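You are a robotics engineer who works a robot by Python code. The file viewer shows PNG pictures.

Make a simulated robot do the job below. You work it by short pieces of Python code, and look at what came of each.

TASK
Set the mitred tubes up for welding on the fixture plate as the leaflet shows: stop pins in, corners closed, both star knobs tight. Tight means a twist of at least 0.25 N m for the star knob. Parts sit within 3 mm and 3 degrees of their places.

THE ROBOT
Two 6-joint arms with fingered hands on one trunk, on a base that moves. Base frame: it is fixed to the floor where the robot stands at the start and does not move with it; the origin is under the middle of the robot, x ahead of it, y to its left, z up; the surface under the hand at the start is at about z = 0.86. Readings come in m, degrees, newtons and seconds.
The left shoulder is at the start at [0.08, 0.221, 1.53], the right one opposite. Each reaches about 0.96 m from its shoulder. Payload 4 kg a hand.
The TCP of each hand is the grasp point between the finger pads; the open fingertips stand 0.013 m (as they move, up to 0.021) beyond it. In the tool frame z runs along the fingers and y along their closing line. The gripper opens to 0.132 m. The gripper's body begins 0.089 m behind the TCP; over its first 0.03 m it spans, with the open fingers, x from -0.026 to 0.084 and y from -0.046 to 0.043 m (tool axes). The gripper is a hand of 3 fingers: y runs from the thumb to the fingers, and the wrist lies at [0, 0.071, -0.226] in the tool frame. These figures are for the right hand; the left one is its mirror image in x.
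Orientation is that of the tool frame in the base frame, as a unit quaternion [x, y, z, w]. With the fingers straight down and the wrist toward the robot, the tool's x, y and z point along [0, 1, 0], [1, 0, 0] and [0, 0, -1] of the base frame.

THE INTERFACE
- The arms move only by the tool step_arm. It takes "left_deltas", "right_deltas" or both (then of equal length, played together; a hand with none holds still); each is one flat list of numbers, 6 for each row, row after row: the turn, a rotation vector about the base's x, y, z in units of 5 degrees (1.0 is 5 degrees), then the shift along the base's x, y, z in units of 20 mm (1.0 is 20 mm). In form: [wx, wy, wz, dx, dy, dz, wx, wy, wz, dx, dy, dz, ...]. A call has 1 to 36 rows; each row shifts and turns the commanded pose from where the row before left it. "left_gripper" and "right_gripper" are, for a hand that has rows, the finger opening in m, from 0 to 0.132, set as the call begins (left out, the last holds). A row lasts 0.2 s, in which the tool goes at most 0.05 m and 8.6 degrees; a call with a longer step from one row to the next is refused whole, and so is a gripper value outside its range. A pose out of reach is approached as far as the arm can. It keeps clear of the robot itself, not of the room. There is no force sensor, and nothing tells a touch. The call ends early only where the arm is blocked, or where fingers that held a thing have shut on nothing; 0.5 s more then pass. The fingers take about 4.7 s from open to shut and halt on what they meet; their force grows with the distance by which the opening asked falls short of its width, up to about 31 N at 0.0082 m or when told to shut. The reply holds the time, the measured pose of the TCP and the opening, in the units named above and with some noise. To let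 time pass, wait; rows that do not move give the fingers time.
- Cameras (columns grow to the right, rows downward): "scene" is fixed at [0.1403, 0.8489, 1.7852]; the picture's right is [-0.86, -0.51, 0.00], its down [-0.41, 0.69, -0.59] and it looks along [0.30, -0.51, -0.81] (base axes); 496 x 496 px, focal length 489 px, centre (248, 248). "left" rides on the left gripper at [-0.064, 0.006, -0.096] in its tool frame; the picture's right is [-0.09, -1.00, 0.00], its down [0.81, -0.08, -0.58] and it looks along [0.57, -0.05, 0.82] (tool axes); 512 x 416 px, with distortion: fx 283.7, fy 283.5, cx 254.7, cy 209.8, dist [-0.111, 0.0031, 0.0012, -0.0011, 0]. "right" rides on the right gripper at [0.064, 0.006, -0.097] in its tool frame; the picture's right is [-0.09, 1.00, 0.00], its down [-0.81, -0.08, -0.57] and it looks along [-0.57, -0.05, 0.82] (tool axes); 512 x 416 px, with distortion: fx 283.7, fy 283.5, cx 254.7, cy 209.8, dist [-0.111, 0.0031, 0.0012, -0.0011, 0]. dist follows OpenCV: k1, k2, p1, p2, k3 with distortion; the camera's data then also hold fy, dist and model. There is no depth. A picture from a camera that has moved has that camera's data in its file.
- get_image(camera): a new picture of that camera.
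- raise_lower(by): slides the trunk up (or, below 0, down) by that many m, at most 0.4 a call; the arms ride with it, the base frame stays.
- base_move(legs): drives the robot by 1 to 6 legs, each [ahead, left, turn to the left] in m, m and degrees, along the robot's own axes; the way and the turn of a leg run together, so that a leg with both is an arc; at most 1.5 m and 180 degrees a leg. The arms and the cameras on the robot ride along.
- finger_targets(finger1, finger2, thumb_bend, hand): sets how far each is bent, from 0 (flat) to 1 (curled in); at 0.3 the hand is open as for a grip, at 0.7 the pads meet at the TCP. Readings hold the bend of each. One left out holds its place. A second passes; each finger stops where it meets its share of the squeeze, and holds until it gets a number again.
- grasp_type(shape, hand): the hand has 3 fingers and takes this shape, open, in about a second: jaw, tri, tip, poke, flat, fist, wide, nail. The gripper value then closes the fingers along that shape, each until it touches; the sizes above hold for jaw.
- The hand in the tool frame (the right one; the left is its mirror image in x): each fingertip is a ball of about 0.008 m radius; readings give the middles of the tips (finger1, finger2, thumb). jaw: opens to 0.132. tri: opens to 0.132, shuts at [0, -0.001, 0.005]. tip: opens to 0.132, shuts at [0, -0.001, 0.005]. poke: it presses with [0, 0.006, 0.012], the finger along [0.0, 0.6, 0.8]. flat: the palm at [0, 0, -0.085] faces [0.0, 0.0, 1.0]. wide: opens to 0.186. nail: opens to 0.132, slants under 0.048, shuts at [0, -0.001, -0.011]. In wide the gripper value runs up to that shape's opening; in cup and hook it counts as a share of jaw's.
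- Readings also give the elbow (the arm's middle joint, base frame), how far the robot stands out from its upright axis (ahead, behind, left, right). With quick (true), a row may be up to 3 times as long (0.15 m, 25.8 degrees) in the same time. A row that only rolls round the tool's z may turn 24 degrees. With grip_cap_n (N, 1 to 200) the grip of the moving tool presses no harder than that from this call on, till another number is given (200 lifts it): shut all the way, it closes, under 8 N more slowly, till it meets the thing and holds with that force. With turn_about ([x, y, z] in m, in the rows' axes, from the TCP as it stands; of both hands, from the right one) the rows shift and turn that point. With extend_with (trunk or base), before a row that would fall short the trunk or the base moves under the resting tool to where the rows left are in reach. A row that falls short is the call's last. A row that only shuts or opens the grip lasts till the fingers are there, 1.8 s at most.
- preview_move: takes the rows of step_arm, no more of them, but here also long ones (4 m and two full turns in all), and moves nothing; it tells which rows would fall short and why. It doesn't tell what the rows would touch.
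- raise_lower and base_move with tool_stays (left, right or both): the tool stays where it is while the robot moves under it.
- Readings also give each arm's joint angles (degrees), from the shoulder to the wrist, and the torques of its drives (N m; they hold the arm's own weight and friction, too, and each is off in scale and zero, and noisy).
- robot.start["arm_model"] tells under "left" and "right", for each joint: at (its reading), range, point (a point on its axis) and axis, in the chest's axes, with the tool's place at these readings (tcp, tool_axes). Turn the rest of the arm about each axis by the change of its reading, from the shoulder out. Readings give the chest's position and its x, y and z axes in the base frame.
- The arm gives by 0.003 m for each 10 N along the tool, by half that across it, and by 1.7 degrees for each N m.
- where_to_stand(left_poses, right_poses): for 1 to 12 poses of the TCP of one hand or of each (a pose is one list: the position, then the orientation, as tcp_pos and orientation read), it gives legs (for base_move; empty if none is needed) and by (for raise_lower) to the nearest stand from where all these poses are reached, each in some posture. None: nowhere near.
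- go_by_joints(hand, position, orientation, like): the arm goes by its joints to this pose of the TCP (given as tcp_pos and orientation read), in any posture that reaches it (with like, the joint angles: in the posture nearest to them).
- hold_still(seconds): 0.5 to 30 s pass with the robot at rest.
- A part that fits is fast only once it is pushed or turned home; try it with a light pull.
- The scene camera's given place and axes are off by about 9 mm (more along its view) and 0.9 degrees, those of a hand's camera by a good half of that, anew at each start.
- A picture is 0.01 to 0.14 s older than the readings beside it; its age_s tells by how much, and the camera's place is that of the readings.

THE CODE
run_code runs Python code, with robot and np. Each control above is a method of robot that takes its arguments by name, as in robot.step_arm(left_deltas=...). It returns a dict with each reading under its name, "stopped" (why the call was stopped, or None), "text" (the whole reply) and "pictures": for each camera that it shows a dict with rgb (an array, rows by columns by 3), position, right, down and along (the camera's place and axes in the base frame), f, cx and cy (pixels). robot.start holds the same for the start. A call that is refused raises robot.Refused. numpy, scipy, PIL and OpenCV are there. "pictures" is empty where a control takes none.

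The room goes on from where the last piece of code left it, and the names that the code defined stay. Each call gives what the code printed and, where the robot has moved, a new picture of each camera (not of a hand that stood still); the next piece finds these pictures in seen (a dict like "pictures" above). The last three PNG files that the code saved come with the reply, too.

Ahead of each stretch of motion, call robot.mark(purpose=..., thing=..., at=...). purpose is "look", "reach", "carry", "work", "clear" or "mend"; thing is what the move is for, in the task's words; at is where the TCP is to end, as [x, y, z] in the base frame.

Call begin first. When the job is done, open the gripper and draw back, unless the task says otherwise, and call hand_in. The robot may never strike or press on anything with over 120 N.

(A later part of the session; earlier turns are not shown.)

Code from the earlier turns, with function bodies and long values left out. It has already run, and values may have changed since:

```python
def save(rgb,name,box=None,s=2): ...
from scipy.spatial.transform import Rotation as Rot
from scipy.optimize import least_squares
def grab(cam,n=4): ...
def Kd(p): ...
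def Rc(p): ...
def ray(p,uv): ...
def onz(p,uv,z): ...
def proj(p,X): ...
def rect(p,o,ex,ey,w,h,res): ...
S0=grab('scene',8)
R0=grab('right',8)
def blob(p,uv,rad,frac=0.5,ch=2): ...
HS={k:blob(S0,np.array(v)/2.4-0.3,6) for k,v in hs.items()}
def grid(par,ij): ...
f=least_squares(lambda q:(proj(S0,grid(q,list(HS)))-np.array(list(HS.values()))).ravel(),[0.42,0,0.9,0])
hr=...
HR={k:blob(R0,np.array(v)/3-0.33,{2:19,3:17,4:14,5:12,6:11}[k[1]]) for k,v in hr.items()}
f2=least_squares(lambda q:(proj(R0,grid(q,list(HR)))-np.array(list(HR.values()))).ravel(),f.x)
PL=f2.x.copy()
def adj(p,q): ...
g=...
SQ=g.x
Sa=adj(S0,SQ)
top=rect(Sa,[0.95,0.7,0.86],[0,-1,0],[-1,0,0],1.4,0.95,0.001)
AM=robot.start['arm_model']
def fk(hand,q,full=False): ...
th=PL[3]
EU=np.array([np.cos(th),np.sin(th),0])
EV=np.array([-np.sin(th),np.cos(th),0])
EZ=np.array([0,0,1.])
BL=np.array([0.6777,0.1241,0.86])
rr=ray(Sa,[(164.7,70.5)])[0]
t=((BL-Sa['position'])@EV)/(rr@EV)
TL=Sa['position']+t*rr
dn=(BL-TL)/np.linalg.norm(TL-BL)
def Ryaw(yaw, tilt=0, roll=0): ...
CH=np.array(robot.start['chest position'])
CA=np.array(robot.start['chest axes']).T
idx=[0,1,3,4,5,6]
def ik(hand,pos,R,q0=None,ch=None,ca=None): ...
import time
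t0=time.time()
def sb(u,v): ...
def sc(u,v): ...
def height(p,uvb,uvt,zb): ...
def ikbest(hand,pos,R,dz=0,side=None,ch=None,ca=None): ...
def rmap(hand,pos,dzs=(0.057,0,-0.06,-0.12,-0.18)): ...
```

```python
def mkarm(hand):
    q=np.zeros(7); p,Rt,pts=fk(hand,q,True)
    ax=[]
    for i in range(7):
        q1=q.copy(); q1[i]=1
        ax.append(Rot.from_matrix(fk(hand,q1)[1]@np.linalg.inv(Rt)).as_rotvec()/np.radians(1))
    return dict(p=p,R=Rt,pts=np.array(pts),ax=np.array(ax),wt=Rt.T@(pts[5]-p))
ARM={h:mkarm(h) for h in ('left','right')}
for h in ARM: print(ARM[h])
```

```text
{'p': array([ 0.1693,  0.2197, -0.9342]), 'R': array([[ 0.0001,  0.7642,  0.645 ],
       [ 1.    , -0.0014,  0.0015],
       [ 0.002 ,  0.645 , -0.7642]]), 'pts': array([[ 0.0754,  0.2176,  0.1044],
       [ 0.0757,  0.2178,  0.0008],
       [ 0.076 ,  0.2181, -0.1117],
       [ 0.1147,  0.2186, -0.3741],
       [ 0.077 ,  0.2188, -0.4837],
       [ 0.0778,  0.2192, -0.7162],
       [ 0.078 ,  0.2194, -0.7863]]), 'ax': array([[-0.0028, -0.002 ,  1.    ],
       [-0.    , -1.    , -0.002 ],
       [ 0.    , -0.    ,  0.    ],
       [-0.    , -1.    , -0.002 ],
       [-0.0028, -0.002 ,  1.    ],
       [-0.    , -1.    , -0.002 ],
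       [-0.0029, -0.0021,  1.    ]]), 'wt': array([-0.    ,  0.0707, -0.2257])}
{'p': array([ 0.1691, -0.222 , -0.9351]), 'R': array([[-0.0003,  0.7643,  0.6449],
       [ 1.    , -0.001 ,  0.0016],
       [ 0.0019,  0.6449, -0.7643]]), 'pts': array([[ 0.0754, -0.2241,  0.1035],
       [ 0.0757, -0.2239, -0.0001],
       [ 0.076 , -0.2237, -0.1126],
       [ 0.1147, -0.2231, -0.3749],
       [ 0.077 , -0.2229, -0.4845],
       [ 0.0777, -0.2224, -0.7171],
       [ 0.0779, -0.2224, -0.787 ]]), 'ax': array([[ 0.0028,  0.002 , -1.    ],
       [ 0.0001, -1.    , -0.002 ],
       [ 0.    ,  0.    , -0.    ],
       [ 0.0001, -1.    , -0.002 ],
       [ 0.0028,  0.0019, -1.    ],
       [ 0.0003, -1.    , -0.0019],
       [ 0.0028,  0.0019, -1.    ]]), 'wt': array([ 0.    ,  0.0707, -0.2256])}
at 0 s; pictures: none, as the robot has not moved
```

```python
import math
def Rz(a): c,s=math.cos(a),math.sin(a); return np.array([[c,-s,0],[s,c,0],[0,0,1.]])
def Ry(a): c,s=math.cos(a),math.sin(a); return np.array([[c,0,s],[0,1,0],[-s,0,c]])
def Rx(a): c,s=math.cos(a),math.sin(a); return np.array([[1,0,0],[0,c,-s],[0,s,c]])
RT0=np.array([[0,0.7643,0.6449],[1,0,0],[0,0.6449,-0.7643]]); WT=np.array([0,0.0707,-0.2257])
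L1=math.hypot(0.038,0.375); A1=math.atan2(0.038,0.375); L2=math.hypot(0.038,0.342); A2=math.atan2(0.038,0.342)
def aik(hand,pos,R,base=(0,0,0),cz=1.5297):
    sg=1 if hand=='left' else -1
    B=Rz(math.radians(base[2])); w=B.T@(np.array(pos)+R@WT-np.array([base[0],base[1],cz]))-np.array([0.08,sg*0.221,0])
    az=math.atan2(w[1],w[0]); r=math.hypot(w[0],w[1]); D=math.hypot(r,w[2])
    c=(D*D-L1*L1-L2*L2)/(2*L1*L2)
    if c>=1: return None
    e=math.acos(c); j2=math.atan2(r,-w[2])-math.atan2(L2*math.sin(e),L1+L2*c)-A1; j4=e+A1+A2
    M=(B@Rz(az)@Ry(-(j2+j4))).T@R@RT0.T
    b=math.acos(np.clip(M[2,2],-1,1)); a=math.atan2(M[1,2],M[0,2]); g=math.atan2(M[2,1],-M[2,0])
    return np.degrees([sg*az,j2,0,j4,sg*a,-b,sg*g])
for h in ('left','right'): print(aik(h,robot.start[h+'_tcp_pos'],Rot.from_quat(robot.start[h+'_orientation']).as_matrix()))
def marg(q): return -99 if q is None else min(115+q[5],172-abs(q[6]),164-abs(q[4]),(q[3]-22)/2,135-q[3],-q[5]-8)
TH=np.degrees(th)
def T(u,v,z): return u*EU+v*EV+z*EZ
def uv(p): return np.array(p)@np.c_[EU,EV,EZ]
def RY(y,t=0,r=0): return Ryaw(y+TH,t,r)
def bestz(hand,P,yaw,base,dzs=(0.05,0.02,0,-0.03,-0.06,-0.1,-0.14,-0.18,-0.22)):
    R=RY(yaw); out=[]
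    for dz in dzs:
        q=aik(hand,T(*P),R,base,1.5297+dz); out.append((min(marg(q),12),dz,0 if q is None else round(q[6])))
    return max(out)
def stand(u,v,phi): p=T(u,v,0); return (p[0],p[1],TH+phi)
J={'pin4':('left',(0.685,0.564,0.91),(120,150,180,-150)),'pin1':('left',(0.685,0.415,0.91),(120,150,180,-150)),
'h01':('left',(0.515,0.213,0.93),(90,120,150,-150)),'h05':('left',(0.515,0.013,0.93),(90,120,150,-150)),'h20':('left',(0.415,0.263,0.93),(90,120,150,-150)),'h26':('left',(0.415,-0.037,0.93),(90,120,150,-150)),
'LL':('left',(0.575,0.495,0.875),(0,180)),'back':('left',(0.49,0.113,0.925),(0,180)),'front':('left',(0.34,0.113,0.925),(0,180)),
'LS':('left',(0.79,0.466,0.875),(0,180)),'lpos':('left',(0.415,0.24,0.925),(90,-90)),'rpos':('left',(0.415,-0.015,0.925),(90,-90)),
'Lstrap':('left',(0.392,0.6,0.872),(90,-90)),'Lstud':('left',(0.415,0.163,0.95),(0,90,-90)),
'RS':('right',(0.729,-0.243,0.875),(0,180)),'Rlpos':('right',(0.415,0.24,0.925),(90,-90)),'Rrpos':('right',(0.415,-0.015,0.925),(90,-90)),
'RL':('right',(0.464,-0.175,0.875),(90,-90)),'Rback':('right',(0.49,0.113,0.925),(0,180)),'Rfront':('right',(0.34,0.113,0.925),(0,180)),
'Rstrap':('right',(0.373,-0.388,0.872),(70,-110)),'Rstud':('right',(0.415,0.063,0.95),(0,90,-90))}
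for st in [(0,0,13.75),(0.01,0.13,0),(0.03,0.0,0),(-0.06,0.0,0)]:
    print('STAND',st)
    for k,(h,P_,ys) in J.items():
        print('  %-7s'%k,' | '.join('%4d: m%4.0f dz%5.2f j7%5d'%((y,)+bestz(h,P_,y,stand(*st))) for y in ys))
print('base outline',uv(onz(Sa,[(328,378),(345,325),(362,305),(400,293),(440,300)],0.2)),onz(Sa,[(328,378),(345,325),(362,305),(400,293),(440,300)],0.2))
print('table edge',uv(onz(Sa,[(49,218),(236,364),(268,341)],0.86)), uv(onz(Sa,[sc(1045,450),sc(650,235),sc(240,172)],0.86)))
```

```text
dz-0.14 j7  125 |  180: m  12 dz-0.10 j7  158 | -150: m  12 dz-0.10 j7 -159
  h01       90: m  12 dz 0.05 j7   81 |  120: m  12 dz 0.05 j7  106 |  150: m  12 dz 0.05 j7  139 | -150: m  12 dz 0.05 j7 -133
  h05       90: m  12 dz 0.05 j7   97 |  120: m  12 dz 0.05 j7  128 |  150: m   1 dz 0.05 j7  171 | -150: m  12 dz 0.05 j7 -108
  h20       90: m  12 dz 0.05 j7   77 |  120: m  12 dz 0.05 j7  101 |  150: m  12 dz 0.05 j7  130 | -150: m  12 dz 0.05 j7 -141
  h26       90: m  12 dz 0.05 j7  109 |  120: m  12 dz 0.05 j7  142 |  150: m  -0 dz 0.05 j7 -172 | -150: m  12 dz 0.05 j7 -100
  LL         0: m  -4 dz-0.18 j7  -26 |  180: m  12 dz-0.03 j7  140
  back       0: m   2 dz 0.05 j7   13 |  180: m  12 dz 0.05 j7 -157
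  front      0: m -10 dz 0.05 j7   21 |  180: m  12 dz 0.05 j7 -146
  LS         0: m -99 dz 0.05 j7    0 |  180: m -99 dz 0.05 j7    0
  lpos      90: m  12 dz 0.05 j7   79 |  -90: m  12 dz 0.05 j7  -81
  rpos      90: m  12 dz 0.05 j7  107 |  -90: m   9 dz 0.05 j7  -53
  Lstrap    90: m   8 dz-0.03 j7   41 |  -90: m  12 dz 0.05 j7 -110
  Lstud      0: m -13 dz 0.05 j7   11 |   90: m  12 dz 0.05 j7   91 |  -90: m  12 dz 0.05 j7  -75
  RS         0: m  -8 dz-0.18 j7   -5 |  180: m   3 dz 0.05 j7  168
  Rlpos     90: m   5 dz 0.02 j7  -30 |  -90: m  12 dz 0.05 j7  131
  Rrpos     90: m   2 dz 0.05 j7  -54 |  -90: m  12 dz 0.05 j7  105
  RL        90: m  12 dz 0.05 j7  -71 |  -90: m  12 dz 0.05 j7   76
  Rback      0: m   5 dz 0.05 j7   37 |  180: m  12 dz 0.05 j7 -123
  Rfront     0: m   2 dz 0.05 j7   53 |  180: m  12 dz 0.05 j7 -107
  Rstrap    70: m  12 dz 0.05 j7  -86 | -110: m  12 dz 0.05 j7   60
  Rstud      0: m  -6 dz 0.05 j7   43 |   90: m  -4 dz 0.05 j7  -48 |  -90: m  12 dz 0.05 j7  118
STAND (0.01, 0.13, 0)
  pin4     120: m  12 dz-0.10 j7   92 |  150: m  12 dz-0.06 j7  117 |  180: m  12 dz 0.00 j7  147 | -150: m  10 dz 0.00 j7 -162
  pin1     120: m  12 dz-0.03 j7  100 |  150: m  12 dz 0.02 j7  125 |  180: m   4 dz 0.05 j7  168 | -150: m  12 dz 0.02 j7 -141
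  h01       90: m  12 dz 0.05 j7   95 |  120: m  12 dz 0.05 j7  122 |  150: m  11 dz 0.05 j7  161 | -150: m  12 dz 0.05 j7 -116
  h05       90: m  12 dz 0.05 j7  110 |  120: m  12 dz 0.05 j7  146 |  150: m   6 dz 0.05 j7 -166 | -150: m  12 dz 0.05 j7  -94
  h20       90: m  12 dz 0.05 j7   91 |  120: m  12 dz 0.05 j7  117 |  150: m  12 dz 0.05 j7  155 | -150: m  12 dz 0.05 j7 -117
  h26       90: m  12 dz 0.05 j7  124 |  120: m   8 dz 0.05 j7  164 |  150: m  12 dz 0.05 j7 -149 | -150: m  12 dz 0.05 j7  -86
  LL         0: m   1 dz 0.00 j7  -14 |  180: m  12 dz 0.05 j7  150
  back       0: m   2 dz 0.05 j7   29 |  180: m  12 dz 0.05 j7 -135
  front      0: m  -3 dz 0.05 j7   43 |  180: m  12 dz 0.05 j7 -118
  LS         0: m -99 dz 0.05 j7    0 |  180: m   6 dz-0.14 j7  166
  lpos      90: m  12 dz 0.05 j7   94 |  -90: m   9 dz 0.05 j7  -65
  rpos      90: m  12 dz 0.05 j7  122 |  -90: m   8 dz 0.05 j7  -37
  Lstrap    90: m  10 dz 0.05 j7   43 |  -90: m  12 dz 0.05 j7 -107
  Lstud      0: m -10 dz 0.05 j7   32 |   90: m  12 dz 0.05 j7  107 |  -90: m   1 dz 0.05 j7  -59
  RS         0: m -99 dz 0.05 j7    0 |  180: m  12 dz-0.10 j7  160
  Rlpos     90: m   5 dz 0.05 j7  -41 |  -90: m  12 dz 0.05 j7  119
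  Rrpos     90: m  12 dz 0.05 j7  -69 |  -90: m  12 dz 0.05 j7   89
  RL        90: m  12 dz 0.05 j7  -84 |  -90: m  12 dz 0.05 j7   65
  Rback      0: m  -1 dz 0.05 j7   26 |  180: m  12 dz 0.05 j7 -140
  Rfront     0: m  -5 dz 0.05 j7   38 |  180: m  12 dz 0.05 j7 -122
  Rstrap    70: m  12 dz 0.05 j7  -95 | -110: m  12 dz 0.05 j7   53
  Rstud      0: m -12 dz 0.05 j7   27 |   90: m   2 dz 0.05 j7  -63 |  -90: m  12 dz 0.05 j7  102
STAND (0.03, 0.0, 0)
  pin4     120: m  10 dz-0.22 j7   90 |  150: m  12 dz-0.14 j7  111 |  180: m  12 dz-0.10 j7  139 | -150: m  -6 dz 0.00 j7  178
  pin1     120: m  12 dz-0.06 j7   91 |  150: m  12 dz 0.00 j7  112 |  180: m  12 dz 0.02 j7  149 | -150: m  12 dz 0.02 j7 -160
  h01       90: m  12 dz 0.05 j7   82 |  120: m  12 dz 0.05 j7  106 |  150: m  12 dz 0.05 j7  137 | -150: m  12 dz 0.05 j7 -134
  h05       90: m  12 dz 0.05 j7  102 |  120: m  12 dz 0.05 j7  133 |  150: m  -4 dz 0.05 j7  176 | -150: m  12 dz 0.05 j7 -107
  h20       90: m  12 dz 0.05 j7   73 |  120: m  12 dz 0.05 j7   96 |  150: m  12 dz 0.05 j7  123 | -150: m  12 dz 0.05 j7 -143
  h26       90: m  12 dz 0.05 j7  114 |  120: m  12 dz 0.05 j7  149 |  150: m   8 dz 0.05 j7 -164 | -150: m  12 dz 0.05 j7  -96
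  LL         0: m   2 dz-0.06 j7  -29 |  180: m  12 dz 0.05 j7  126
  back       0: m  -8 dz 0.05 j7   16 |  180: m  12 dz 0.05 j7 -155
  front      0: m -10 dz 0.05 j7   24 |  180: m  12 dz 0.05 j7 -135
  LS         0: m -99 dz 0.05 j7    0 |  180: m  12 dz-0.22 j7  155
  lpos      90: m  12 dz 0.05 j7   76 |  -90: m  12 dz 0.05 j7  -81
  rpos      90: m  12 dz 0.05 j7  111 |  -90: m   2 dz 0.05 j7  -50
  Lstrap    90: m   9 dz 0.02 j7   32 |  -90: m  12 dz 0.05 j7 -121
  Lstud      0: m -16 dz 0.05 j7   12 |   90: m  12 dz 0.05 j7   89 |  -90: m   9 dz 0.05 j7  -73
  RS         0: m  -5 dz-0.22 j7   -2 |  180: m  -3 dz 0.02 j7  175
  Rlpos     90: m   1 dz-0.03 j7  -32 |  -90: m  12 dz 0.05 j7  129
  Rrpos     90: m   2 dz 0.05 j7  -53 |  -90: m  12 dz 0.05 j7  107
  RL        90: m  12 dz 0.05 j7  -69 |  -90: m  12 dz 0.05 j7   80
  Rback      0: m   7 dz 0.05 j7   36 |  180: m  12 dz 0.05 j7 -122
  Rfront     0: m   4 dz 0.05 j7   52 |  180: m  12 dz 0.05 j7 -108
  Rstrap    70: m  12 dz 0.05 j7  -82 | -110: m  12 dz 0.05 j7   64
  Rstud      0: m  -4 dz 0.05 j7   44 |   90: m  -3 dz 0.05 j7  -47 |  -90: m  12 dz 0.05 j7  119
STAND (-0.06, 0.0, 0)
  pin4     120: m -99 dz 0.05 j7    0 |  150: m -99 dz 0.05 j7    0 |  180: m   6 dz-0.22 j7  145 | -150: m  -4 dz-0.18 j7 -176
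  pin1     120: m   8 dz-0.22 j7  100 |  150: m  12 dz-0.18 j7  127 |  180: m  12 dz-0.14 j7  159 | -150: m  12 dz-0.10 j7 -160
  h01       90: m  12 dz 0.05 j7   79 |  120: m  12 dz 0.05 j7  105 |  150: m  12 dz 0.05 j7  137 | -150: m  12 dz 0.05 j7 -135
  h05       90: m  12 dz 0.05 j7   96 |  120: m  12 dz 0.05 j7  126 |  150: m   4 dz 0.05 j7  168 | -150: m  12 dz 0.05 j7 -109
  h20       90: m  12 dz 0.05 j7   76 |  120: m  12 dz 0.05 j7  100 |  150: m  12 dz 0.05 j7  128 | -150: m  12 dz 0.05 j7 -143
  h26       90: m  12 dz 0.05 j7  108 |  120: m  12 dz 0.05 j7  140 |  150: m  -3 dz 0.05 j7 -175 | -150: m  12 dz 0.05 j7 -102
  LL         0: m  -9 dz-0.22 j7  -29 |  180: m  12 dz-0.03 j7  138
  back       0: m   2 dz 0.05 j7   12 |  180: m  12 dz 0.05 j7 -159
  front      0: m -10 dz 0.05 j7   19 |  180: m  12 dz 0.05 j7 -149
  LS         0: m -99 dz 0.05 j7    0 |  180: m -99 dz 0.05 j7    0
  lpos      90: m  12 dz 0.05 j7   78 |  -90: m  12 dz 0.05 j7  -82
  rpos      90: m  12 dz 0.05 j7  105 |  -90: m   9 dz 0.05 j7  -54
  Lstrap    90: m   6 dz-0.03 j7   39 |  -90: m  12 dz 0.05 j7 -109
  Lstud      0: m -13 dz 0.05 j7    9 |   90: m  12 dz 0.05 j7   89 |  -90: m  12 dz 0.05 j7  -76
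  RS         0: m -99 dz 0.05 j7    0 |  180: m  -5 dz-0.10 j7  177
  Rlpos     90: m  -0 dz-0.10 j7  -39 |  -90: m  12 dz 0.02 j7  121
  Rrpos     90: m  10 dz 0.05 j7  -57 |  -90: m  12 dz 0.05 j7  102
  RL        90: m  12 dz 0.05 j7  -69 |  -90: m  12 dz 0.05 j7   78
  Rback      0: m   1 dz-0.06 j7   34 |  180: m  12 dz 0.05 j7 -125
  Rfront     0: m   5 dz 0.05 j7   43 |  180: m  12 dz 0.05 j7 -117
  Rstrap    70: m  12 dz 0.05 j7  -78 | -110: m  12 dz 0.05 j7   70
  Rstud      0: m   0 dz 0.05 j7   34 |   90: m   6 dz 0.05 j7  -51 |  -90: m  12 dz 0.05 j7  112
base outline [[ 0.1848  0.2223  0.2   ]
 [ 0.2669  0.0244  0.2   ]
 [ 0.273  -0.0855  0.2   ]
 [ 0.2021 -0.2284  0.2   ]
 [ 0.0783 -0.3084  0.2   ]] [[ 0.2324  0.172   0.2   ]
 [ 0.265  -0.0398  0.2   ]
 [ 0.2449 -0.1479  0.2   ]
 [ 0.1421 -0.2699  0.2   ]
 [ 0.0027 -0.3182  0.2   ]]
table edge [[0.8349 0.6491 0.86  ]
 [0.2378 0.5912 0.86  ]
 [0.2264 0.5093 0.86  ]] [[ 0.2954 -0.5402  0.86  ]
 [ 0.5922 -0.5616  0.86  ]
 [ 0.8305 -0.4277  0.86  ]]
at 0 s; pictures: none, as the robot has not moved
```

```python
DZS=(0.05,0.025,0,-0.03,-0.06,-0.1,-0.14,-0.18,-0.22,-0.26)
def ev(st):
    b=stand(*st); C={}
    def g(k,y):
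        if (k,y) not in C: C[k,y]=bestz(J[k][0],J[k][1],y,b,DZS)
        return C[k,y]
    def mv(a,ya,c,yc):
        A,B=g(a,ya),g(c,yc); return (min(A[0],B[0])-max(0,abs(A[2]-B[2])-150)/25,round(min(A[0],B[0])),a,ya,c,yc,A[2],B[2],A[1],B[1])
    longs=[(max(mv('LL',0,'back',0),mv('LL',180,'back',180)),max(mv('RL',90,'Rfront',180),mv('RL',-90,'Rfront',0))),
           (max(mv('LL',0,'front',180),mv('LL',180,'front',0)),max(mv('RL',90,'Rback',0),mv('RL',-90,'Rback',180)))]
    shorts=[(max(mv('LS',180,'lpos',-90),mv('LS',0,'lpos',90)),max(mv('RS',180,'Rrpos',-90),mv('RS',0,'Rrpos',90))),
            (max(mv('LS',180,'rpos',90),mv('LS',0,'rpos',-90)),max(mv('RS',180,'Rlpos',90),mv('RS',0,'Rlpos',-90)))]
    l=max(longs,key=lambda x:min(x[0][0],x[1][0])); s=max(shorts,key=lambda x:min(x[0][0],x[1][0]))
    return min(x[0] for x in l+s),st,l+s
res=[]
t0=time.time()
for u in (-0.06,-0.03,0,0.03):
    for v in np.arange(-0.1,0.45,0.04):
        for ph in (-14,-7,0,7,13.75,21):
            res.append(ev((u,round(v,2),ph)))
res.sort(key=lambda x:-x[0]); print(time.time()-t0)
for r_ in res[:12]:
    print(round(r_[0],1),r_[1]); print('    ',[x[1:] for x in r_[2]])
print('leg',uv(onz(Sa,[(229,457),(222,395)],0.0)),uv(onz(Sa,[(229,457),(222,395)],0.4)),uv(onz(Sa,[(229,457),(222,395)],0.8)))
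save(S0['rgb'],'a.png',(150,280,496,496),3.5)
```

```text
3.1964163780212402
7.1 (0.03, np.float64(0.14), -14)
     [(9, 'LL', 0, 'front', 180, -18, -108, 0.05, 0.05), (12, 'RL', -90, 'Rback', 180, 66, -142, 0.05, 0.05), (11, 'LS', 180, 'rpos', 90, 161, 129, -0.06, 0.05), (9, 'RS', 180, 'Rlpos', 90, 162, -42, -0.14, 0.05)]
7.0 (0.03, np.float64(0.1), -7)
     [(12, 'LL', 180, 'back', 180, 140, -136, 0.05, 0.05), (12, 'RL', 90, 'Rfront', 180, -80, -119, 0.05, 0.05), (10, 'LS', 180, 'lpos', -90, 160, -67, -0.1, 0.05), (9, 'RS', 180, 'Rrpos', -90, 163, 94, -0.06, 0.05)]
6.8 (0.03, np.float64(0.06), 0)
     [(12, 'LL', 180, 'back', 180, 136, -143, 0.05, 0.05), (12, 'RL', 90, 'Rfront', 180, -76, -112, 0.05, 0.05), (12, 'LS', 180, 'lpos', -90, 160, -73, -0.18, 0.05), (7, 'RS', 180, 'Rrpos', -90, 165, 99, 0, 0.05)]
6.8 (0, np.float64(0.1), -7)
     [(12, 'LL', 180, 'back', 180, 141, -139, 0.05, 0.05), (12, 'RL', 90, 'Rfront', 180, -79, -123, 0.05, 0.05), (10, 'LS', 180, 'lpos', -90, 161, -69, -0.14, 0.05), (7, 'RS', 180, 'Rrpos', -90, 165, 94, -0.1, 0.05)]
6.7 (0.03, np.float64(0.06), 7)
     [(12, 'LL', 180, 'back', 180, 138, -144, 0.05, 0.05), (12, 'RL', 90, 'Rfront', 180, -77, -109, 0.05, 0.05), (11, 'LS', 180, 'lpos', -90, 161, -73, -0.22, 0.05), (10, 'RS', 180, 'Rrpos', -90, 162, 98, 0.025, 0.05)]
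6.7 (0, np.float64(0.14), -7)
     [(12, 'LL', 180, 'back', 180, 149, -134, 0.05, 0.05), (12, 'RL', 90, 'Rfront', 180, -83, -128, 0.05, 0.05), (7, 'LS', 180, 'rpos', 90, 164, 124, -0.1, 0.05), (9, 'RS', 180, 'Rlpos', 90, 162, -43, -0.14, 0.05)]
6.6 (0.03, np.float64(0.1), -14)
     [(12, 'LL', 180, 'back', 180, 136, -136, 0.05, 0.05), (12, 'RL', 90, 'Rfront', 180, -79, -122, 0.05, 0.05), (11, 'LS', 180, 'lpos', -90, 158, -67, -0.1, 0.05), (7, 'RS', 180, 'Rrpos', -90, 165, 94, -0.1, 0.05)]
6.4 (0, np.float64(0.1), 0)
     [(12, 'LL', 180, 'back', 180, 144, -140, 0.05, 0.05), (12, 'RL', 90, 'Rfront', 180, -81, -120, 0.05, 0.05), (9, 'LS', 180, 'rpos', 90, 163, 119, -0.18, 0.05), (8, 'RS', 180, 'Rlpos', 90, 162, -38, -0.06, 0.05)]
6.2 (0.03, np.float64(0.1), 0)
     [(12, 'LL', 180, 'back', 180, 143, -137, 0.05, 0.05), (12, 'RL', 90, 'Rfront', 180, -81, -116, 0.05, 0.05), (9, 'LS', 180, 'lpos', -90, 163, -68, -0.14, 0.05), (11, 'RS', 180, 'Rrpos', -90, 161, 93, -0.03, 0.05)]
5.9 (0, np.float64(0.14), -14)
     [(7, 'LL', 0, 'front', 180, -17, -113, 0.025, 0.05), (12, 'RL', -90, 'Rback', 180, 65, -143, 0.05, 0.05), (9, 'LS', 180, 'rpos', 90, 163, 125, -0.1, 0.05), (8, 'RS', 180, 'Rlpos', 90, 163, -45, -0.18, 0.025)]
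5.9 (0, np.float64(0.06), 0)
     [(12, 'LL', 180, 'back', 180, 137, -146, 0.05, 0.05), (12, 'RL', 90, 'Rfront', 180, -76, -116, 0.05, 0.05), (10, 'LS', 180, 'lpos', -90, 162, -74, -0.26, 0.05), (6, 'RS', 180, 'Rrpos', -90, 166, 98, -0.03, 0.05)]
5.8 (0, np.float64(0.1), -14)
     [(12, 'LL', 180, 'back', 180, 138, -139, 0.05, 0.05), (12, 'RL', 90, 'Rfront', 180, -78, -126, 0.05, 0.05), (12, 'LS', 180, 'lpos', -90, 160, -70, -0.14, 0.05), (6, 'RS', 180, 'Rrpos', -90, 166, 93, -0.14, 0.05)]
leg [[0.2785 0.6045 0.    ]
 [0.4532 0.4715 0.    ]] [[0.2053 0.66   0.4   ]
 [0.341  0.5567 0.4   ]] [[0.1321 0.7155 0.8   ]
 [0.2288 0.6418 0.8   ]]
at 0 s; pictures: a.png
```

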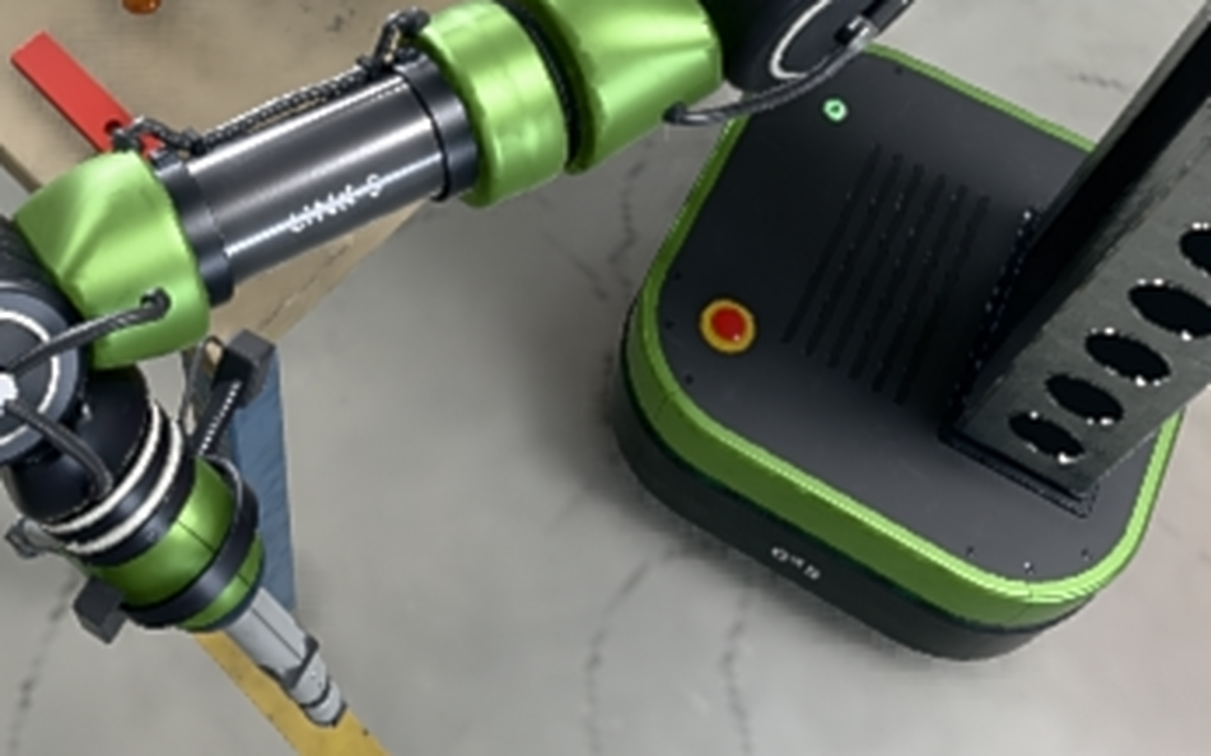

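```python
def bestz(hand,P,yaw,base,dzs=DZS,roll=0,tilt=0):
    R=RY(yaw,tilt,roll); out=[]
    for dz in dzs:
        q=aik(hand,T(*P),R,base,1.5297+dz); out.append((min(marg(q),12),dz,0 if q is None else round(q[6])))
    return max(out)
def ev(st):
    b=stand(*st); C={}
    def g(k,y,r):
        if (k,y,r) not in C: C[k,y,r]=bestz(J[k][0],J[k][1],y,b,DZS,r)
        return C[k,y,r]
    def mv(a,ya,c,yc):
        o=[]
        for r in (0,-5,5,-10,10):
            A,B=g(a,ya,r),g(c,yc,r); m=min(A[0],B[0])
            o.append((m-(50 if abs(A[2]-B[2])>160 else 0)-abs(r)*0.2,round(m),a,ya,c,yc,'r',r,A[2],B[2],A[1],B[1]))
        return max(o)
    longs=[(max(mv('LL',0,'back',0),mv('LL',180,'back',180)),max(mv('RL',90,'Rfront',180),mv('RL',-90,'Rfront',0))),
           (max(mv('LL',0,'front',180),mv('LL',180,'front',0)),max(mv('RL',90,'Rback',0),mv('RL',-90,'Rback',180)))]
    shorts=[(max(mv('LS',180,'lpos',-90),mv('LS',0,'lpos',90)),max(mv('RS',180,'Rrpos',-90),mv('RS',0,'Rrpos',90))),
            (max(mv('LS',180,'rpos',90),mv('LS',0,'rpos',-90)),max(mv('RS',180,'Rlpos',90),mv('RS',0,'Rlpos',-90)))]
    l=max(longs,key=lambda x:min(x[0][0],x[1][0])); s=max(shorts,key=lambda x:min(x[0][0],x[1][0]))
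    return min(x[0] for x in l+s),st,l+s
res=[]
t0=time.time()
for u in (-0.06,-0.03,0,0.03):
    for v in np.arange(0.06,0.33,0.04):
        for ph in (-21,-14,-7,0,7,13.75):
            res.append(ev((u,float(round(v,2)),ph)))
res.sort(key=lambda x:-x[0]); print(time.time()-t0)
for r_ in res[:16]:
    print(round(r_[0],1),r_[1]); print('    ',[x[1:] for x in r_[2]])
ps=[robot.get_image(camera='right')['pictures']['right'] for i in range(6)]
print([p['position'] for p in ps],[p['along'] for p in ps])
```

```text
6.678328990936279
1.9 (0.03, 0.3, 7)
     [(11, 'LL', 180, 'back', 180, 'r', -10, -161, -119, 0.05, 0), (12, 'RL', 90, 'Rfront', 180, 'r', 5, -108, -153, 0.05, 0.05), (3, 'LS', 180, 'lpos', -90, 'r', -5, -169, -49, -0.14, 0.05), (12, 'RS', 180, 'Rrpos', -90, 'r', 10, 140, 53, -0.1, 0.05)]
1.5 (0.03, 0.3, 13.75)
     [(12, 'LL', 180, 'back', 180, 'r', -10, -160, -122, 0.05, -0.03), (12, 'RL', 90, 'Rfront', 180, 'r', 5, -111, -156, 0.05, 0.05), (3, 'LS', 180, 'lpos', -90, 'r', -5, -169, -50, -0.18, 0.05), (9, 'RS', 180, 'Rrpos', -90, 'r', 10, 138, 49, -0.1, 0.05)]
1.0 (0, 0.3, 0)
     [(10, 'LL', 180, 'back', 180, 'r', -10, -162, -120, 0.05, 0), (12, 'RL', 90, 'Rfront', 180, 'r', 5, -102, -157, 0.05, 0.05), (2, 'LS', 180, 'lpos', -90, 'r', -5, -170, -50, -0.14, 0.05), (12, 'RS', 180, 'Rrpos', -90, 'r', 5, 147, 64, -0.22, 0.05)]
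1.0 (0.03, 0.3, 0)
     [(10, 'LL', 180, 'back', 180, 'r', -10, -162, -116, 0.05, 0.025), (12, 'RL', 90, 'Rfront', 180, 'r', 5, -105, -153, 0.05, 0.05), (1, 'LS', 180, 'lpos', -90, 'r', 0, -171, -45, -0.06, 0.05), (12, 'RS', 180, 'Rrpos', -90, 'r', 5, 145, 62, -0.18, 0.05)]
0.7 (0, 0.3, 7)
     [(12, 'LL', 180, 'back', 180, 'r', -10, -160, -123, 0.05, -0.03), (12, 'RL', 90, 'Rfront', 180, 'r', 5, -105, -158, 0.05, 0.05), (3, 'LS', 180, 'lpos', -90, 'r', -10, -169, -53, -0.22, 0.05), (12, 'RS', 180, 'Rrpos', -90, 'r', 10, 145, 56, -0.18, 0.05)]
0.6 (-0.03, 0.3, -7)
     [(7, 'LL', 180, 'back', 180, 'r', -10, -165, -118, 0.05, 0.025), (11, 'RL', 90, 'Rfront', 180, 'r', 5, -96, -161, 0.05, 0.05), (3, 'LS', 180, 'lpos', -90, 'r', -10, -168, -54, -0.14, 0.05), (3, 'RS', 180, 'Rrpos', -90, 'r', 10, 149, 63, -0.26, 0.05)]
0.0 (-0.03, 0.3, 0)
     [(10, 'LL', 180, 'back', 180, 'r', -10, -162, -124, 0.05, -0.03), (11, 'RL', 90, 'Rfront', 180, 'r', 5, -99, -161, 0.05, 0.05), (2, 'LS', 180, 'lpos', -90, 'r', -10, -170, -54, -0.22, 0.05), (11, 'RS', 180, 'Rrpos', -90, 'r', 10, 149, 61, -0.26, 0.05)]
-0.5 (0, 0.3, -7)
     [(7, 'LL', 180, 'back', 180, 'r', -10, -165, -114, 0.05, 0.05), (12, 'RL', 90, 'Rfront', 180, 'r', 5, -99, -158, 0.05, 0.05), (1, 'LS', 180, 'lpos', -90, 'r', -5, -171, -50, -0.1, 0.05), (12, 'RS', 180, 'Rrpos', -90, 'r', 10, 150, 62, -0.26, 0.05)]
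-0.6 (0, 0.3, 13.75)
     [(12, 'LL', 180, 'back', 180, 'r', -10, -158, -126, 0.05, -0.06), (12, 'RL', 90, 'Rfront', 180, 'r', 10, -109, -151, 0.05, 0.05), (-1, 'LS', 180, 'lpos', -90, 'r', 0, -173, -47, -0.26, 0.05), (11, 'RS', 180, 'Rrpos', -90, 'r', 10, 141, 52, -0.14, 0.05)]
-0.7 (0.03, 0.26, 13.75)
     [(5, 'LL', 180, 'back', 180, 'r', -10, -167, -120, 0.05, 0.025), (12, 'RL', 90, 'Rfront', 180, 'r', 0, -106, -144, 0.05, 0.05), (1, 'LS', 180, 'lpos', -90, 'r', -10, -171, -57, -0.18, 0.05), (12, 'RS', 180, 'Rrpos', -90, 'r', 10, 141, 54, -0.06, 0.05)]
-0.7 (0.03, 0.3, -7)
     [(6, 'LL', 0, 'back', 0, 'r', 0, 2, 42, 0.05, 0.025), (12, 'RL', 90, 'Rfront', 180, 'r', 5, -102, -154, 0.05, 0.05), (-1, 'LS', 180, 'lpos', -90, 'r', 0, -173, -44, -0.03, 0.05), (11, 'RS', 180, 'Rrpos', -90, 'r', 0, 147, 69, -0.22, 0.05)]
-0.7 (0, 0.26, 7)
     [(2, 'LL', 0, 'back', 0, 'r', 0, -1, 40, -0.03, -0.06), (12, 'RL', 90, 'Rfront', 180, 'r', 0, -100, -150, 0.05, 0.05), (1, 'LS', 180, 'lpos', -90, 'r', -10, -171, -57, -0.18, 0.05), (12, 'RS', 180, 'Rrpos', -90, 'r', 0, 145, 70, -0.14, 0.05)]
-0.9 (0.03, 0.26, 0)
     [(5, 'LL', 0, 'back', 0, 'r', 0, -1, 39, 0.025, 0.025), (12, 'RL', 90, 'Rfront', 180, 'r', 0, -99, -145, 0.05, 0.05), (0, 'LS', 180, 'lpos', -90, 'r', -5, -172, -53, -0.06, 0.05), (12, 'RS', 180, 'Rrpos', -90, 'r', 0, 147, 71, -0.14, 0.05)]
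-1.1 (0.03, 0.26, 7)
     [(5, 'LL', 0, 'back', 0, 'r', -5, -4, 35, 0, 0), (12, 'RL', 90, 'Rfront', 180, 'r', 0, -102, -143, 0.05, 0.05), (0, 'LS', 180, 'lpos', -90, 'r', -5, -171, -54, -0.1, 0.05), (12, 'RS', 180, 'Rrpos', -90, 'r', 5, 144, 63, -0.1, 0.05)]
-1.2 (-0.03, 0.26, 0)
     [(1, 'LL', 0, 'back', 0, 'r', 0, -1, 39, -0.03, -0.06), (12, 'RL', 90, 'Rfront', 180, 'r', 0, -95, -154, 0.05, 0.05), (1, 'LS', 180, 'lpos', -90, 'r', -10, -171, -58, -0.18, 0.05), (12, 'RS', 180, 'Rrpos', -90, 'r', 0, 152, 74, -0.26, 0.05)]
-1.6 (-0.03, 0.3, 7)
     [(12, 'LL', 180, 'back', 180, 'r', -10, -159, -127, 0.05, -0.06), (12, 'RL', 90, 'Rfront', 180, 'r', 10, -103, -155, 0.05, 0.05), (-2, 'LS', 180, 'lpos', -90, 'r', 0, -173, -48, -0.26, 0.05), (12, 'RS', 180, 'Rrpos', -90, 'r', 5, 148, 63, -0.26, 0.05)]
[array([0.6198, 0.0677, 1.0814]), array([0.6198, 0.0677, 1.0814]), array([0.6198, 0.0677, 1.0814]), array([0.6198, 0.0677, 1.0814]), array([0.6198, 0.0677, 1.0814]), array([0.6198, 0.0677, 1.0814])] [array([-0.0539, -0.5743, -0.8169]), array([-0.0539, -0.5743, -0.8169]), array([-0.0539, -0.5743, -0.8169]), array([-0.0539, -0.5743, -0.8169]), array([-0.0539, -0.5743, -0.8169]), array([-0.0539, -0.5743, -0.8169])]
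at 0 s; pictures: none, as the robot has not moved
```

```python
res=[]
for u in (0.04,0.06,0.08,0.1):
    for v in np.arange(-0.06,0.25,0.04):
        for ph in (0,7,13.75,21,28):
            res.append(ev((u,float(round(v,2)),ph)))
res.sort(key=lambda x:-x[0])
for r_ in res[:10]:
    print(round(r_[0],1),r_[1]); print('    ',[x[1:] for x in r_[2]])
im=rect(Sa,[0.5,0.7,0.25],[0,-1,0],[-1,0,0],1.1,0.9,0.001)
for k in range(0,1100,100): im[:,k]=255
for k in range(0,900,100): im[k]=255
save(im,'a.png',None,0.8)
```

```text
3.6 (0.1, -0.06, 13.75)
     [(5, 'LL', 0, 'front', 180, 'r', 5, -30, -157, -0.06, 0.05), (9, 'RL', 90, 'Rback', 0, 'r', 10, -66, 44, 0.05, 0.05), (12, 'LS', 180, 'rpos', 90, 'r', 0, 152, 106, -0.26, 0.05), (4, 'RS', 0, 'Rlpos', -90, 'r', 0, 1, 148, 0, 0.05)]
3.4 (0.1, -0.02, 13.75)
     [(7, 'LL', 0, 'front', 180, 'r', 5, -25, -138, -0.03, 0.05), (6, 'RL', 90, 'Rback', 0, 'r', 10, -71, 42, 0.05, 0.05), (12, 'LS', 180, 'rpos', 90, 'r', 0, 154, 111, -0.22, 0.05), (3, 'RS', 0, 'Rlpos', -90, 'r', 0, -3, 146, 0, 0.05)]
3.3 (0.1, 0.14, 28)
     [(3, 'LL', 0, 'back', 0, 'r', 0, -12, 28, -0.03, 0.05), (12, 'RL', 90, 'Rfront', 180, 'r', 0, -100, -81, 0.05, 0.05), (5, 'LS', 180, 'rpos', 90, 'r', 5, 167, 121, -0.18, 0.05), (7, 'RS', 0, 'Rlpos', -90, 'r', -10, -15, 130, 0, 0.05)]
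3.3 (0.08, -0.02, 13.75)
     [(4, 'LL', 0, 'front', 180, 'r', 0, -28, -138, -0.06, 0.05), (6, 'RL', 90, 'Rback', 0, 'r', 10, -73, 40, 0.05, 0.05), (12, 'LS', 180, 'rpos', 90, 'r', 0, 155, 110, -0.26, 0.05), (3, 'RS', 0, 'Rlpos', -90, 'r', 0, -3, 143, -0.03, 0.05)]
3.3 (0.1, 0.14, 21)
     [(3, 'LL', 0, 'back', 0, 'r', 0, -12, 31, 0, 0.05), (12, 'RL', 90, 'Rfront', 180, 'r', 0, -95, -88, 0.05, 0.05), (8, 'LS', 180, 'rpos', 90, 'r', 10, 164, 123, -0.14, 0.05), (3, 'RS', 0, 'Rlpos', -90, 'r', 0, -21, 132, -0.03, 0.05)]
3.0 (0.1, -0.02, 21)
     [(4, 'LL', 0, 'front', 180, 'r', 5, -24, -145, -0.06, 0.05), (5, 'RL', 90, 'Rback', 0, 'r', 10, -73, 43, 0.05, 0.05), (11, 'LS', 180, 'rpos', 90, 'r', 0, 155, 109, -0.26, 0.05), (4, 'RS', 0, 'Rlpos', -90, 'r', 0, -5, 149, 0.025, 0.05)]
2.4 (0.1, -0.02, 7)
     [(9, 'LL', 0, 'front', 180, 'r', 10, -22, -142, 0, 0.05), (7, 'RL', 90, 'Rback', 0, 'r', 10, -71, 40, 0.05, 0.05), (12, 'LS', 180, 'rpos', 90, 'r', 0, 149, 112, -0.14, 0.05), (2, 'RS', 0, 'Rlpos', -90, 'r', 0, -1, 143, -0.03, 0.05)]
2.2 (0.08, -0.02, 21)
     [(2, 'LL', 0, 'front', 180, 'r', 0, -28, -143, -0.1, 0.05), (5, 'RL', 90, 'Rback', 0, 'r', 10, -74, 41, 0.05, 0.05), (9, 'LS', 180, 'rpos', 90, 'r', -10, 157, 105, -0.26, 0.05), (4, 'RS', 0, 'Rlpos', -90, 'r', 0, -5, 146, 0, 0.05)]
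2.2 (0.1, 0.18, 21)
     [(3, 'LL', 0, 'back', 0, 'r', 0, -9, 33, 0, 0.05), (12, 'RL', 90, 'Rfront', 180, 'r', 0, -103, -87, 0.05, 0.05), (3, 'LS', 180, 'rpos', 90, 'r', 5, 169, 125, -0.1, 0.05), (6, 'RS', 0, 'Rlpos', -90, 'r', -10, -17, 124, -0.03, 0.05)]
2.1 (0.1, -0.06, 7)
     [(7, 'LL', 0, 'front', 180, 'r', 5, -30, -154, -0.03, 0.05), (9, 'RL', 90, 'Rback', 0, 'r', 0, -57, 48, 0.05, 0.05), (12, 'LS', 180, 'rpos', 90, 'r', 0, 147, 106, -0.18, 0.05), (2, 'RS', 0, 'Rlpos', -90, 'r', 0, 3, 144, -0.03, 0.05)]
at 0 s; pictures: a.png
```

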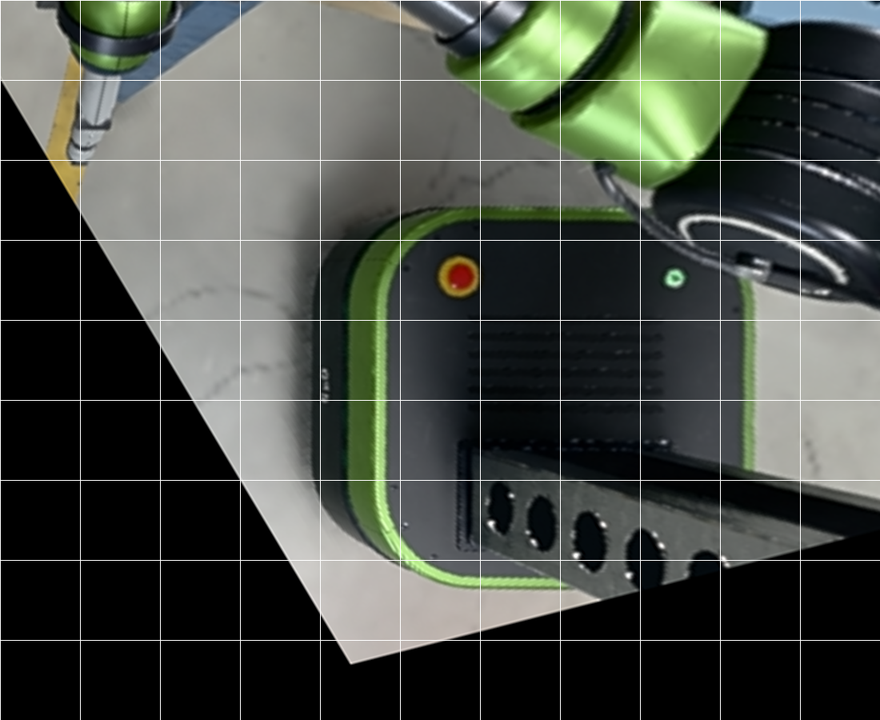

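```python
print('leg',uv(onz(Sa,[(234.3,454.9),(229,378.6)],0.0)))
def legclear(st):
    c=np.array(st[:2])+Rz(np.radians(st[2]))[:2,:2]@[0.135,0.135]; return np.linalg.norm(c-[0.255,0.585])-0.11
res=[]
for u in (-0.01,0.01,0.03,0.05):
    for v in (0.31,0.33,0.35,0.37):
        for ph in (0,7,13.75,21):
            if legclear((u,v,ph))>0.04: res.append(ev((u,v,ph)))
res.sort(key=lambda x:-x[0])
for r_ in res[:10]:
    print(round(r_[0],1),r_[1],round(legclear(r_[1]),3)); print('    ',[x[1:] for x in r_[2]])
st=res[0][1]
for k,(h,P_,ys) in J.items():
    if k[0] in 'ph': ys=(-180,-165,-150,-120,-90)
    print('  %-7s'%k,' | '.join('%4d: m%4.0f dz%5.2f j7%5d'%((y,)+bestz(h,P_,y,stand(*st))) for y in ys))
```

```text
leg [[0.2703 0.5868 0.    ]
 [0.48   0.4092 0.    ]]
3.9 (-0.01, 0.33, 0) 0.067
     [(12, 'LL', 180, 'back', 180, 'r', -10, -157, -120, 0.05, -0.03), (10, 'RL', 90, 'Rfront', 180, 'r', 10, -103, -162, 0.05, 0.05), (6, 'LS', 180, 'lpos', -90, 'r', -10, -165, -50, -0.18, 0.05), (12, 'RS', 180, 'Rrpos', -90, 'r', 10, 146, 57, -0.26, 0.05)]
3.5 (0.03, 0.33, 13.75) 0.046
     [(12, 'LL', 180, 'back', 180, 'r', -5, -159, -123, 0.05, -0.06), (10, 'RL', 90, 'Rfront', 180, 'r', 10, -114, -162, 0.05, 0.05), (4, 'LS', 180, 'lpos', -90, 'r', -5, -168, -46, -0.22, 0.05), (6, 'RS', 180, 'Rrpos', -90, 'r', 10, 134, 46, -0.1, 0.05)]
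3.3 (0.01, 0.35, 7) 0.043
     [(3, 'LL', 0, 'front', 180, 'r', 0, 8, -102, -0.03, 0.05), (7, 'RL', -90, 'Rback', 180, 'r', -10, 49, 163, 0, 0.05), (6, 'LS', 180, 'lpos', -90, 'r', -5, -166, -44, -0.22, 0.05), (8, 'RS', 180, 'Rrpos', -90, 'r', 10, 141, 50, -0.22, 0.05)]
3.3 (0.01, 0.33, 7) 0.055
     [(12, 'LL', 180, 'back', 180, 'r', -5, -160, -120, 0.05, -0.03), (11, 'RL', 90, 'Rfront', 180, 'r', 10, -109, -161, 0.05, 0.05), (4, 'LS', 180, 'lpos', -90, 'r', -5, -166, -46, -0.18, 0.05), (10, 'RS', 180, 'Rrpos', -90, 'r', 10, 141, 52, -0.18, 0.05)]
2.7 (-0.01, 0.33, 7) 0.071
     [(12, 'LL', 180, 'back', 180, 'r', -5, -160, -123, 0.05, -0.06), (9, 'RL', 90, 'Rfront', 180, 'r', 10, -107, -163, 0.05, 0.05), (5, 'LS', 180, 'lpos', -90, 'r', -10, -167, -51, -0.26, 0.025), (11, 'RS', 180, 'Rrpos', -90, 'r', 10, 143, 54, -0.22, 0.05)]
2.6 (0.05, 0.31, 13.75) 0.044
     [(12, 'LL', 180, 'back', 180, 'r', -10, -158, -121, 0.05, -0.03), (12, 'RL', 90, 'Rfront', 180, 'r', 5, -114, -159, 0.05, 0.05), (4, 'LS', 180, 'lpos', -90, 'r', -5, -166, -48, -0.14, 0.05), (6, 'RS', 180, 'Rrpos', -90, 'r', 10, 133, 45, -0.06, 0.05)]
2.5 (0.03, 0.31, 7) 0.055
     [(12, 'LL', 180, 'back', 180, 'r', -10, -159, -122, 0.05, -0.03), (12, 'RL', 90, 'Rfront', 180, 'r', 5, -109, -158, 0.05, 0.05), (4, 'LS', 180, 'lpos', -90, 'r', -5, -168, -48, -0.14, 0.05), (11, 'RS', 180, 'Rrpos', -90, 'r', 10, 139, 52, -0.1, 0.05)]
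2.5 (0.01, 0.33, 0) 0.053
     [(12, 'LL', 180, 'back', 180, 'r', -10, -157, -120, 0.05, -0.03), (12, 'RL', 90, 'Rfront', 180, 'r', 10, -105, -159, 0.05, 0.05), (2, 'LS', 180, 'lpos', -90, 'r', 0, -170, -43, -0.14, 0.05), (12, 'RS', 180, 'Rrpos', -90, 'r', 10, 145, 55, -0.22, 0.05)]
2.2 (-0.01, 0.37, 7) 0.051
     [(2, 'LL', 0, 'front', 180, 'r', 0, 10, -100, -0.06, 0.05), (6, 'RL', -90, 'Rback', 180, 'r', -5, 44, 164, 0, 0.05), (5, 'LS', 180, 'lpos', -90, 'r', 0, -166, -42, -0.26, 0.025), (8, 'RS', 180, 'Rrpos', -90, 'r', 10, 140, 49, -0.26, 0.05)]
2.2 (0.01, 0.33, 13.75) 0.062
     [(12, 'LL', 180, 'back', 180, 'r', -5, -159, -123, 0.05, -0.06), (7, 'RL', 90, 'Rfront', 180, 'r', 10, -112, -165, 0.05, 0.05), (2, 'LS', 180, 'lpos', -90, 'r', 0, -170, -43, -0.26, 0.05), (7, 'RS', 180, 'Rrpos', -90, 'r', 10, 137, 48, -0.14, 0.05)]
  pin4    -180: m  -5 dz 0.05 j7  177 | -165: m  12 dz 0.03 j7 -155 | -150: m  12 dz 0.00 j7 -136 | -120: m  12 dz-0.03 j7 -105 |  -90: m  12 dz-0.10 j7  -86
  pin1    -180: m  12 dz 0.00 j7 -159 | -165: m  12 dz-0.03 j7 -140 | -150: m  12 dz-0.03 j7 -121 | -120: m  12 dz-0.10 j7  -99 |  -90: m  10 dz-0.14 j7  -76
  h01     -180: m  12 dz 0.05 j7 -125 | -165: m  12 dz 0.05 j7 -109 | -150: m  12 dz 0.05 j7  -94 | -120: m  12 dz 0.00 j7  -74 |  -90: m   5 dz-0.03 j7  -51
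  h05     -180: m  12 dz-0.18 j7 -123 | -165: m  12 dz-0.22 j7 -112 | -150: m   9 dz-0.26 j7 -100 | -120: m -99 dz 0.05 j7    0 |  -90: m -99 dz 0.05 j7    0
  h20     -180: m  12 dz 0.05 j7 -125 | -165: m  12 dz 0.05 j7 -110 | -150: m  12 dz 0.05 j7  -96 | -120: m  12 dz 0.05 j7  -72 |  -90: m   4 dz 0.05 j7  -47
  h26     -180: m  12 dz-0.14 j7 -112 | -165: m  12 dz-0.22 j7 -105 | -150: m  11 dz-0.26 j7  -95 | -120: m -99 dz 0.05 j7    0 |  -90: m -99 dz 0.05 j7    0
  LL         0: m  -0 dz-0.03 j7    6 |  180: m   4 dz 0.05 j7 -168
  back       0: m   3 dz-0.10 j7   45 |  180: m  12 dz 0.00 j7 -117
  front      0: m  11 dz 0.03 j7   53 |  180: m  12 dz 0.05 j7 -104
  LS         0: m -99 dz 0.05 j7    0 |  180: m   2 dz-0.14 j7 -169
  lpos      90: m  12 dz 0.05 j7  116 |  -90: m   6 dz 0.05 j7  -44
  rpos      90: m  12 dz-0.06 j7  137 |  -90: m -99 dz 0.05 j7    0
  Lstrap    90: m  12 dz 0.05 j7   67 |  -90: m  12 dz 0.05 j7  -80
  Lstud      0: m   9 dz 0.05 j7   44 |   90: m  12 dz 0.05 j7  124 |  -90: m   7 dz 0.05 j7  -38
  RS         0: m -99 dz 0.05 j7    0 |  180: m   7 dz-0.26 j7  144
  Rlpos     90: m   9 dz 0.05 j7  -64 |  -90: m  12 dz 0.05 j7   96
  Rrpos     90: m  12 dz 0.05 j7  -95 |  -90: m   9 dz 0.05 j7   65
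  RL        90: m  12 dz 0.05 j7 -102 |  -90: m  10 dz 0.00 j7   48
  Rback      0: m  -7 dz 0.05 j7    1 |  180: m  -7 dz 0.05 j7 -179
  Rfront     0: m -13 dz 0.05 j7    1 |  180: m  -6 dz 0.05 j7 -178
  Rstrap    70: m  12 dz-0.03 j7 -111 | -110: m   5 dz-0.10 j7   48
  Rstud      0: m -15 dz 0.05 j7   -8 |   90: m  12 dz 0.05 j7  -88 |  -90: m  12 dz 0.05 j7   77
at 0 s; pictures: none, as the robot has not moved
```

```python
from scipy.interpolate import PchipInterpolator
LAST={k:v for k,v in robot.start.items() if k not in('pictures','text','arm_model')}
CMD={h:np.r_[uv(LAST[h+'_tcp_pos']),-TH,0,0] for h in('left','right')}   # u,v,z,yaw,tilt,roll
LOG=[]
def pose(c): return T(*c[:3]),RY(*c[3:])
def dense(hand,wps,blend=0.03):
    W=[CMD[hand].copy()]
    for w in wps:
        w=list(w); W.append(np.r_[w,W[-1][len(w):]])
    W=np.array(W,float); sc_=np.array([1,1,1,.003,.003,.003])
    L=np.linalg.norm(np.diff(W,axis=0)*sc_,axis=1)+1e-9
    pts=[W[0]]
    def line(a,b): return [a+(b-a)*t for t in np.linspace(0,1,40)[1:]]
    for i in range(1,len(W)-1):
        bl=blend[i-1] if hasattr(blend,'__len__') else blend
        d=min(bl,L[i-1]*0.5,L[i]*0.5)
        a=W[i]+(W[i-1]-W[i])*d/L[i-1]; b=W[i]+(W[i+1]-W[i])*d/L[i]
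        pts+=line(pts[-1],a); pts+=[(1-t)**2*a+2*t*(1-t)*W[i]+t*t*b for t in np.linspace(0,1,20)[1:]]
    pts+=line(pts[-1],W[-1]); return np.array(pts)
def cost(D,v,w):
    d=np.diff(D,axis=0); vv=np.array([v(p) for p in D[:-1]]) if callable(v) else v
    return np.r_[0,np.cumsum(np.maximum(np.linalg.norm(d[:,:3],axis=1)/vv,np.linalg.norm(d[:,3:],axis=1)/w)+1e-9)]
def sample(D,s,n):
    k=np.arange(n)+0.5; vel=np.minimum(1,np.minimum(k+.5,n-k+.5)/2.5); f=np.r_[0,np.cumsum(vel)]/vel.sum()
    return np.array([np.interp(f*s[-1],s,D[:,j]) for j in range(6)]).T
def rows(C):
    out=[]
    for a,b in zip(C[:-1],C[1:]):
        (pa,Ra),(pb,Rb)=pose(a),pose(b)
        out+=list(np.degrees(Rot.from_matrix(Rb@Ra.T).as_rotvec())/5)+list((pb-pa)/0.02)
    return [float(x) for x in out]
def plan(left=None,right=None,v=0.04,w=8.0,blend=0.03,n=None):
    DD={h:dense(h,x,blend) for h,x in(('left',left),('right',right)) if x is not None}
    ss={h:cost(DD[h],v,w) for h in DD}; m=max(s[-1] for s in ss.values())
    n=n or (int(np.ceil(m+1.6)) if m>1 else (2 if m>0.5 else 1))
    return {h:sample(DD[h],ss[h],n) for h in DD}
def check(pl,pv=True,every=3):
    for h,C in pl.items():
        Q=[aik(h,*pose(c),LAST['robot x, y, heading'],LAST['chest position'][2]) for c in C]
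        print(h,len(C)-1,'rows; margins',[int(marg(q)) for q in Q],'end q',None if Q[-1] is None else np.round(Q[-1]))
    if pv: print(robot.preview_move(**{h+'_deltas':rows(C[:37]) for h,C in pl.items()})['text'])
def meas(h,r=None):
    r=r or LAST; R=Rot.from_quat(r[h+'_orientation']).as_matrix()
    e=Rot.from_matrix(RY(0).T@R).as_euler('ZXY',degrees=True); y=-e[0]; y+=360*round((CMD[h][3]-y)/360)
    return np.r_[uv(r[h+'_tcp_pos']),y,e[1],e[2]]
def took(r,hands=('left','right'),quiet=False):
    global LAST
    LAST={k:v for k,v in r.items() if k not in('pictures','text')}; LOG.append((LAST,{h:CMD[h].copy() for h in CMD}))
    if r.get('stopped'): print('STOPPED',r['stopped'])
    if not quiet:
        for h in hands:
            m=meas(h); d=m-CMD[h]
            print('t%.1f'%r['t'],h,m,'err mm',np.round(d[:3]*1000,1),'deg',np.round(d[3:],2),'gap',r[h+'_finger_gap'],'chest z',r['chest position'][2])
    return r
def run(pl,quiet=False,**kw):
    n=len(next(iter(pl.values())))-1
    for i in range(0,n,36):
        r=robot.step_arm(**{h+'_deltas':rows(C[i:i+37]) for h,C in pl.items()},**kw)
        for h,C in pl.items(): CMD[h]=C[min(n,i+36)].copy()
        took(r,tuple(pl),quiet)
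        if r.get('stopped'): print(r['text']); break
    return r
def mark(p,thing,c): robot.mark(purpose=p,thing=thing,at=[float(x) for x in T(*c[:3])])
print(CMD)
pl=plan(left=[(0.60,0.56,1.04,-128,0,0)],right=[(0.56,-0.02,1.0,-75,8,0),(0.44,-0.19,1.04,-160,0,-12)],blend=0.15)
check(pl)
print(RY(0,8,0)[:,2]@np.c_[EU,EV,EZ], RY(-160,0,-12)[:,2]@np.c_[EU,EV,EZ])
```

```text
{'left': array([ 0.1252,  0.7731,  0.9963, 13.749 ,  0.    ,  0.    ]), 'right': array([ 0.5933,  0.1494,  0.9857, 13.749 ,  0.    ,  0.    ])}
left 24 rows; margins [2, 3, 3, 5, 6, 8, 9, 11, 13, 15, 17, 20, 22, 24, 27, 28, 27, 27, 26, 25, 24, 23, 22, 21, 19] end q [  13.   36.    0.   63.  -18.  -63. -152.]
right 24 rows; margins [1, -1, -3, -5, -5, -5, -4, -2, 0, 2, 4, 7, 10, 13, 15, 18, 20, 22, 19, 16, 13, 11, 8, 6, 5] end q [ 27. -15.   0. 129.  30. -84. 155.]
right hand would fall short: row 1, 2, 3, 4, 5, 6, 7, 8, 9, 10, 11, 12, 13, 14, 15, 16, 17, 18, 19, 20, 21, 22, 23, 24 (row 1: joint 5 at its end (1 is at the shoulder); short by 0.004 m and 2.0 degrees; another posture of the arm reaches the last pose; with extend_with the robot looks for a place from which the rows are in reach)
left fingertips at the last pose, as now bent (base frame): [[0.648, 0.363, 1.037], [0.663, 0.344, 1.037], [0.773, 0.446, 1.038]]
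right fingertips at the last pose, as now bent (base frame): [[0.308, -0.309, 1.034], [0.305, -0.285, 1.039], [0.455, -0.281, 1.038]]
[-0.1392  0.     -0.9903] [-0.0711  0.1954 -0.9781]
at 0 s; pictures: scene
```

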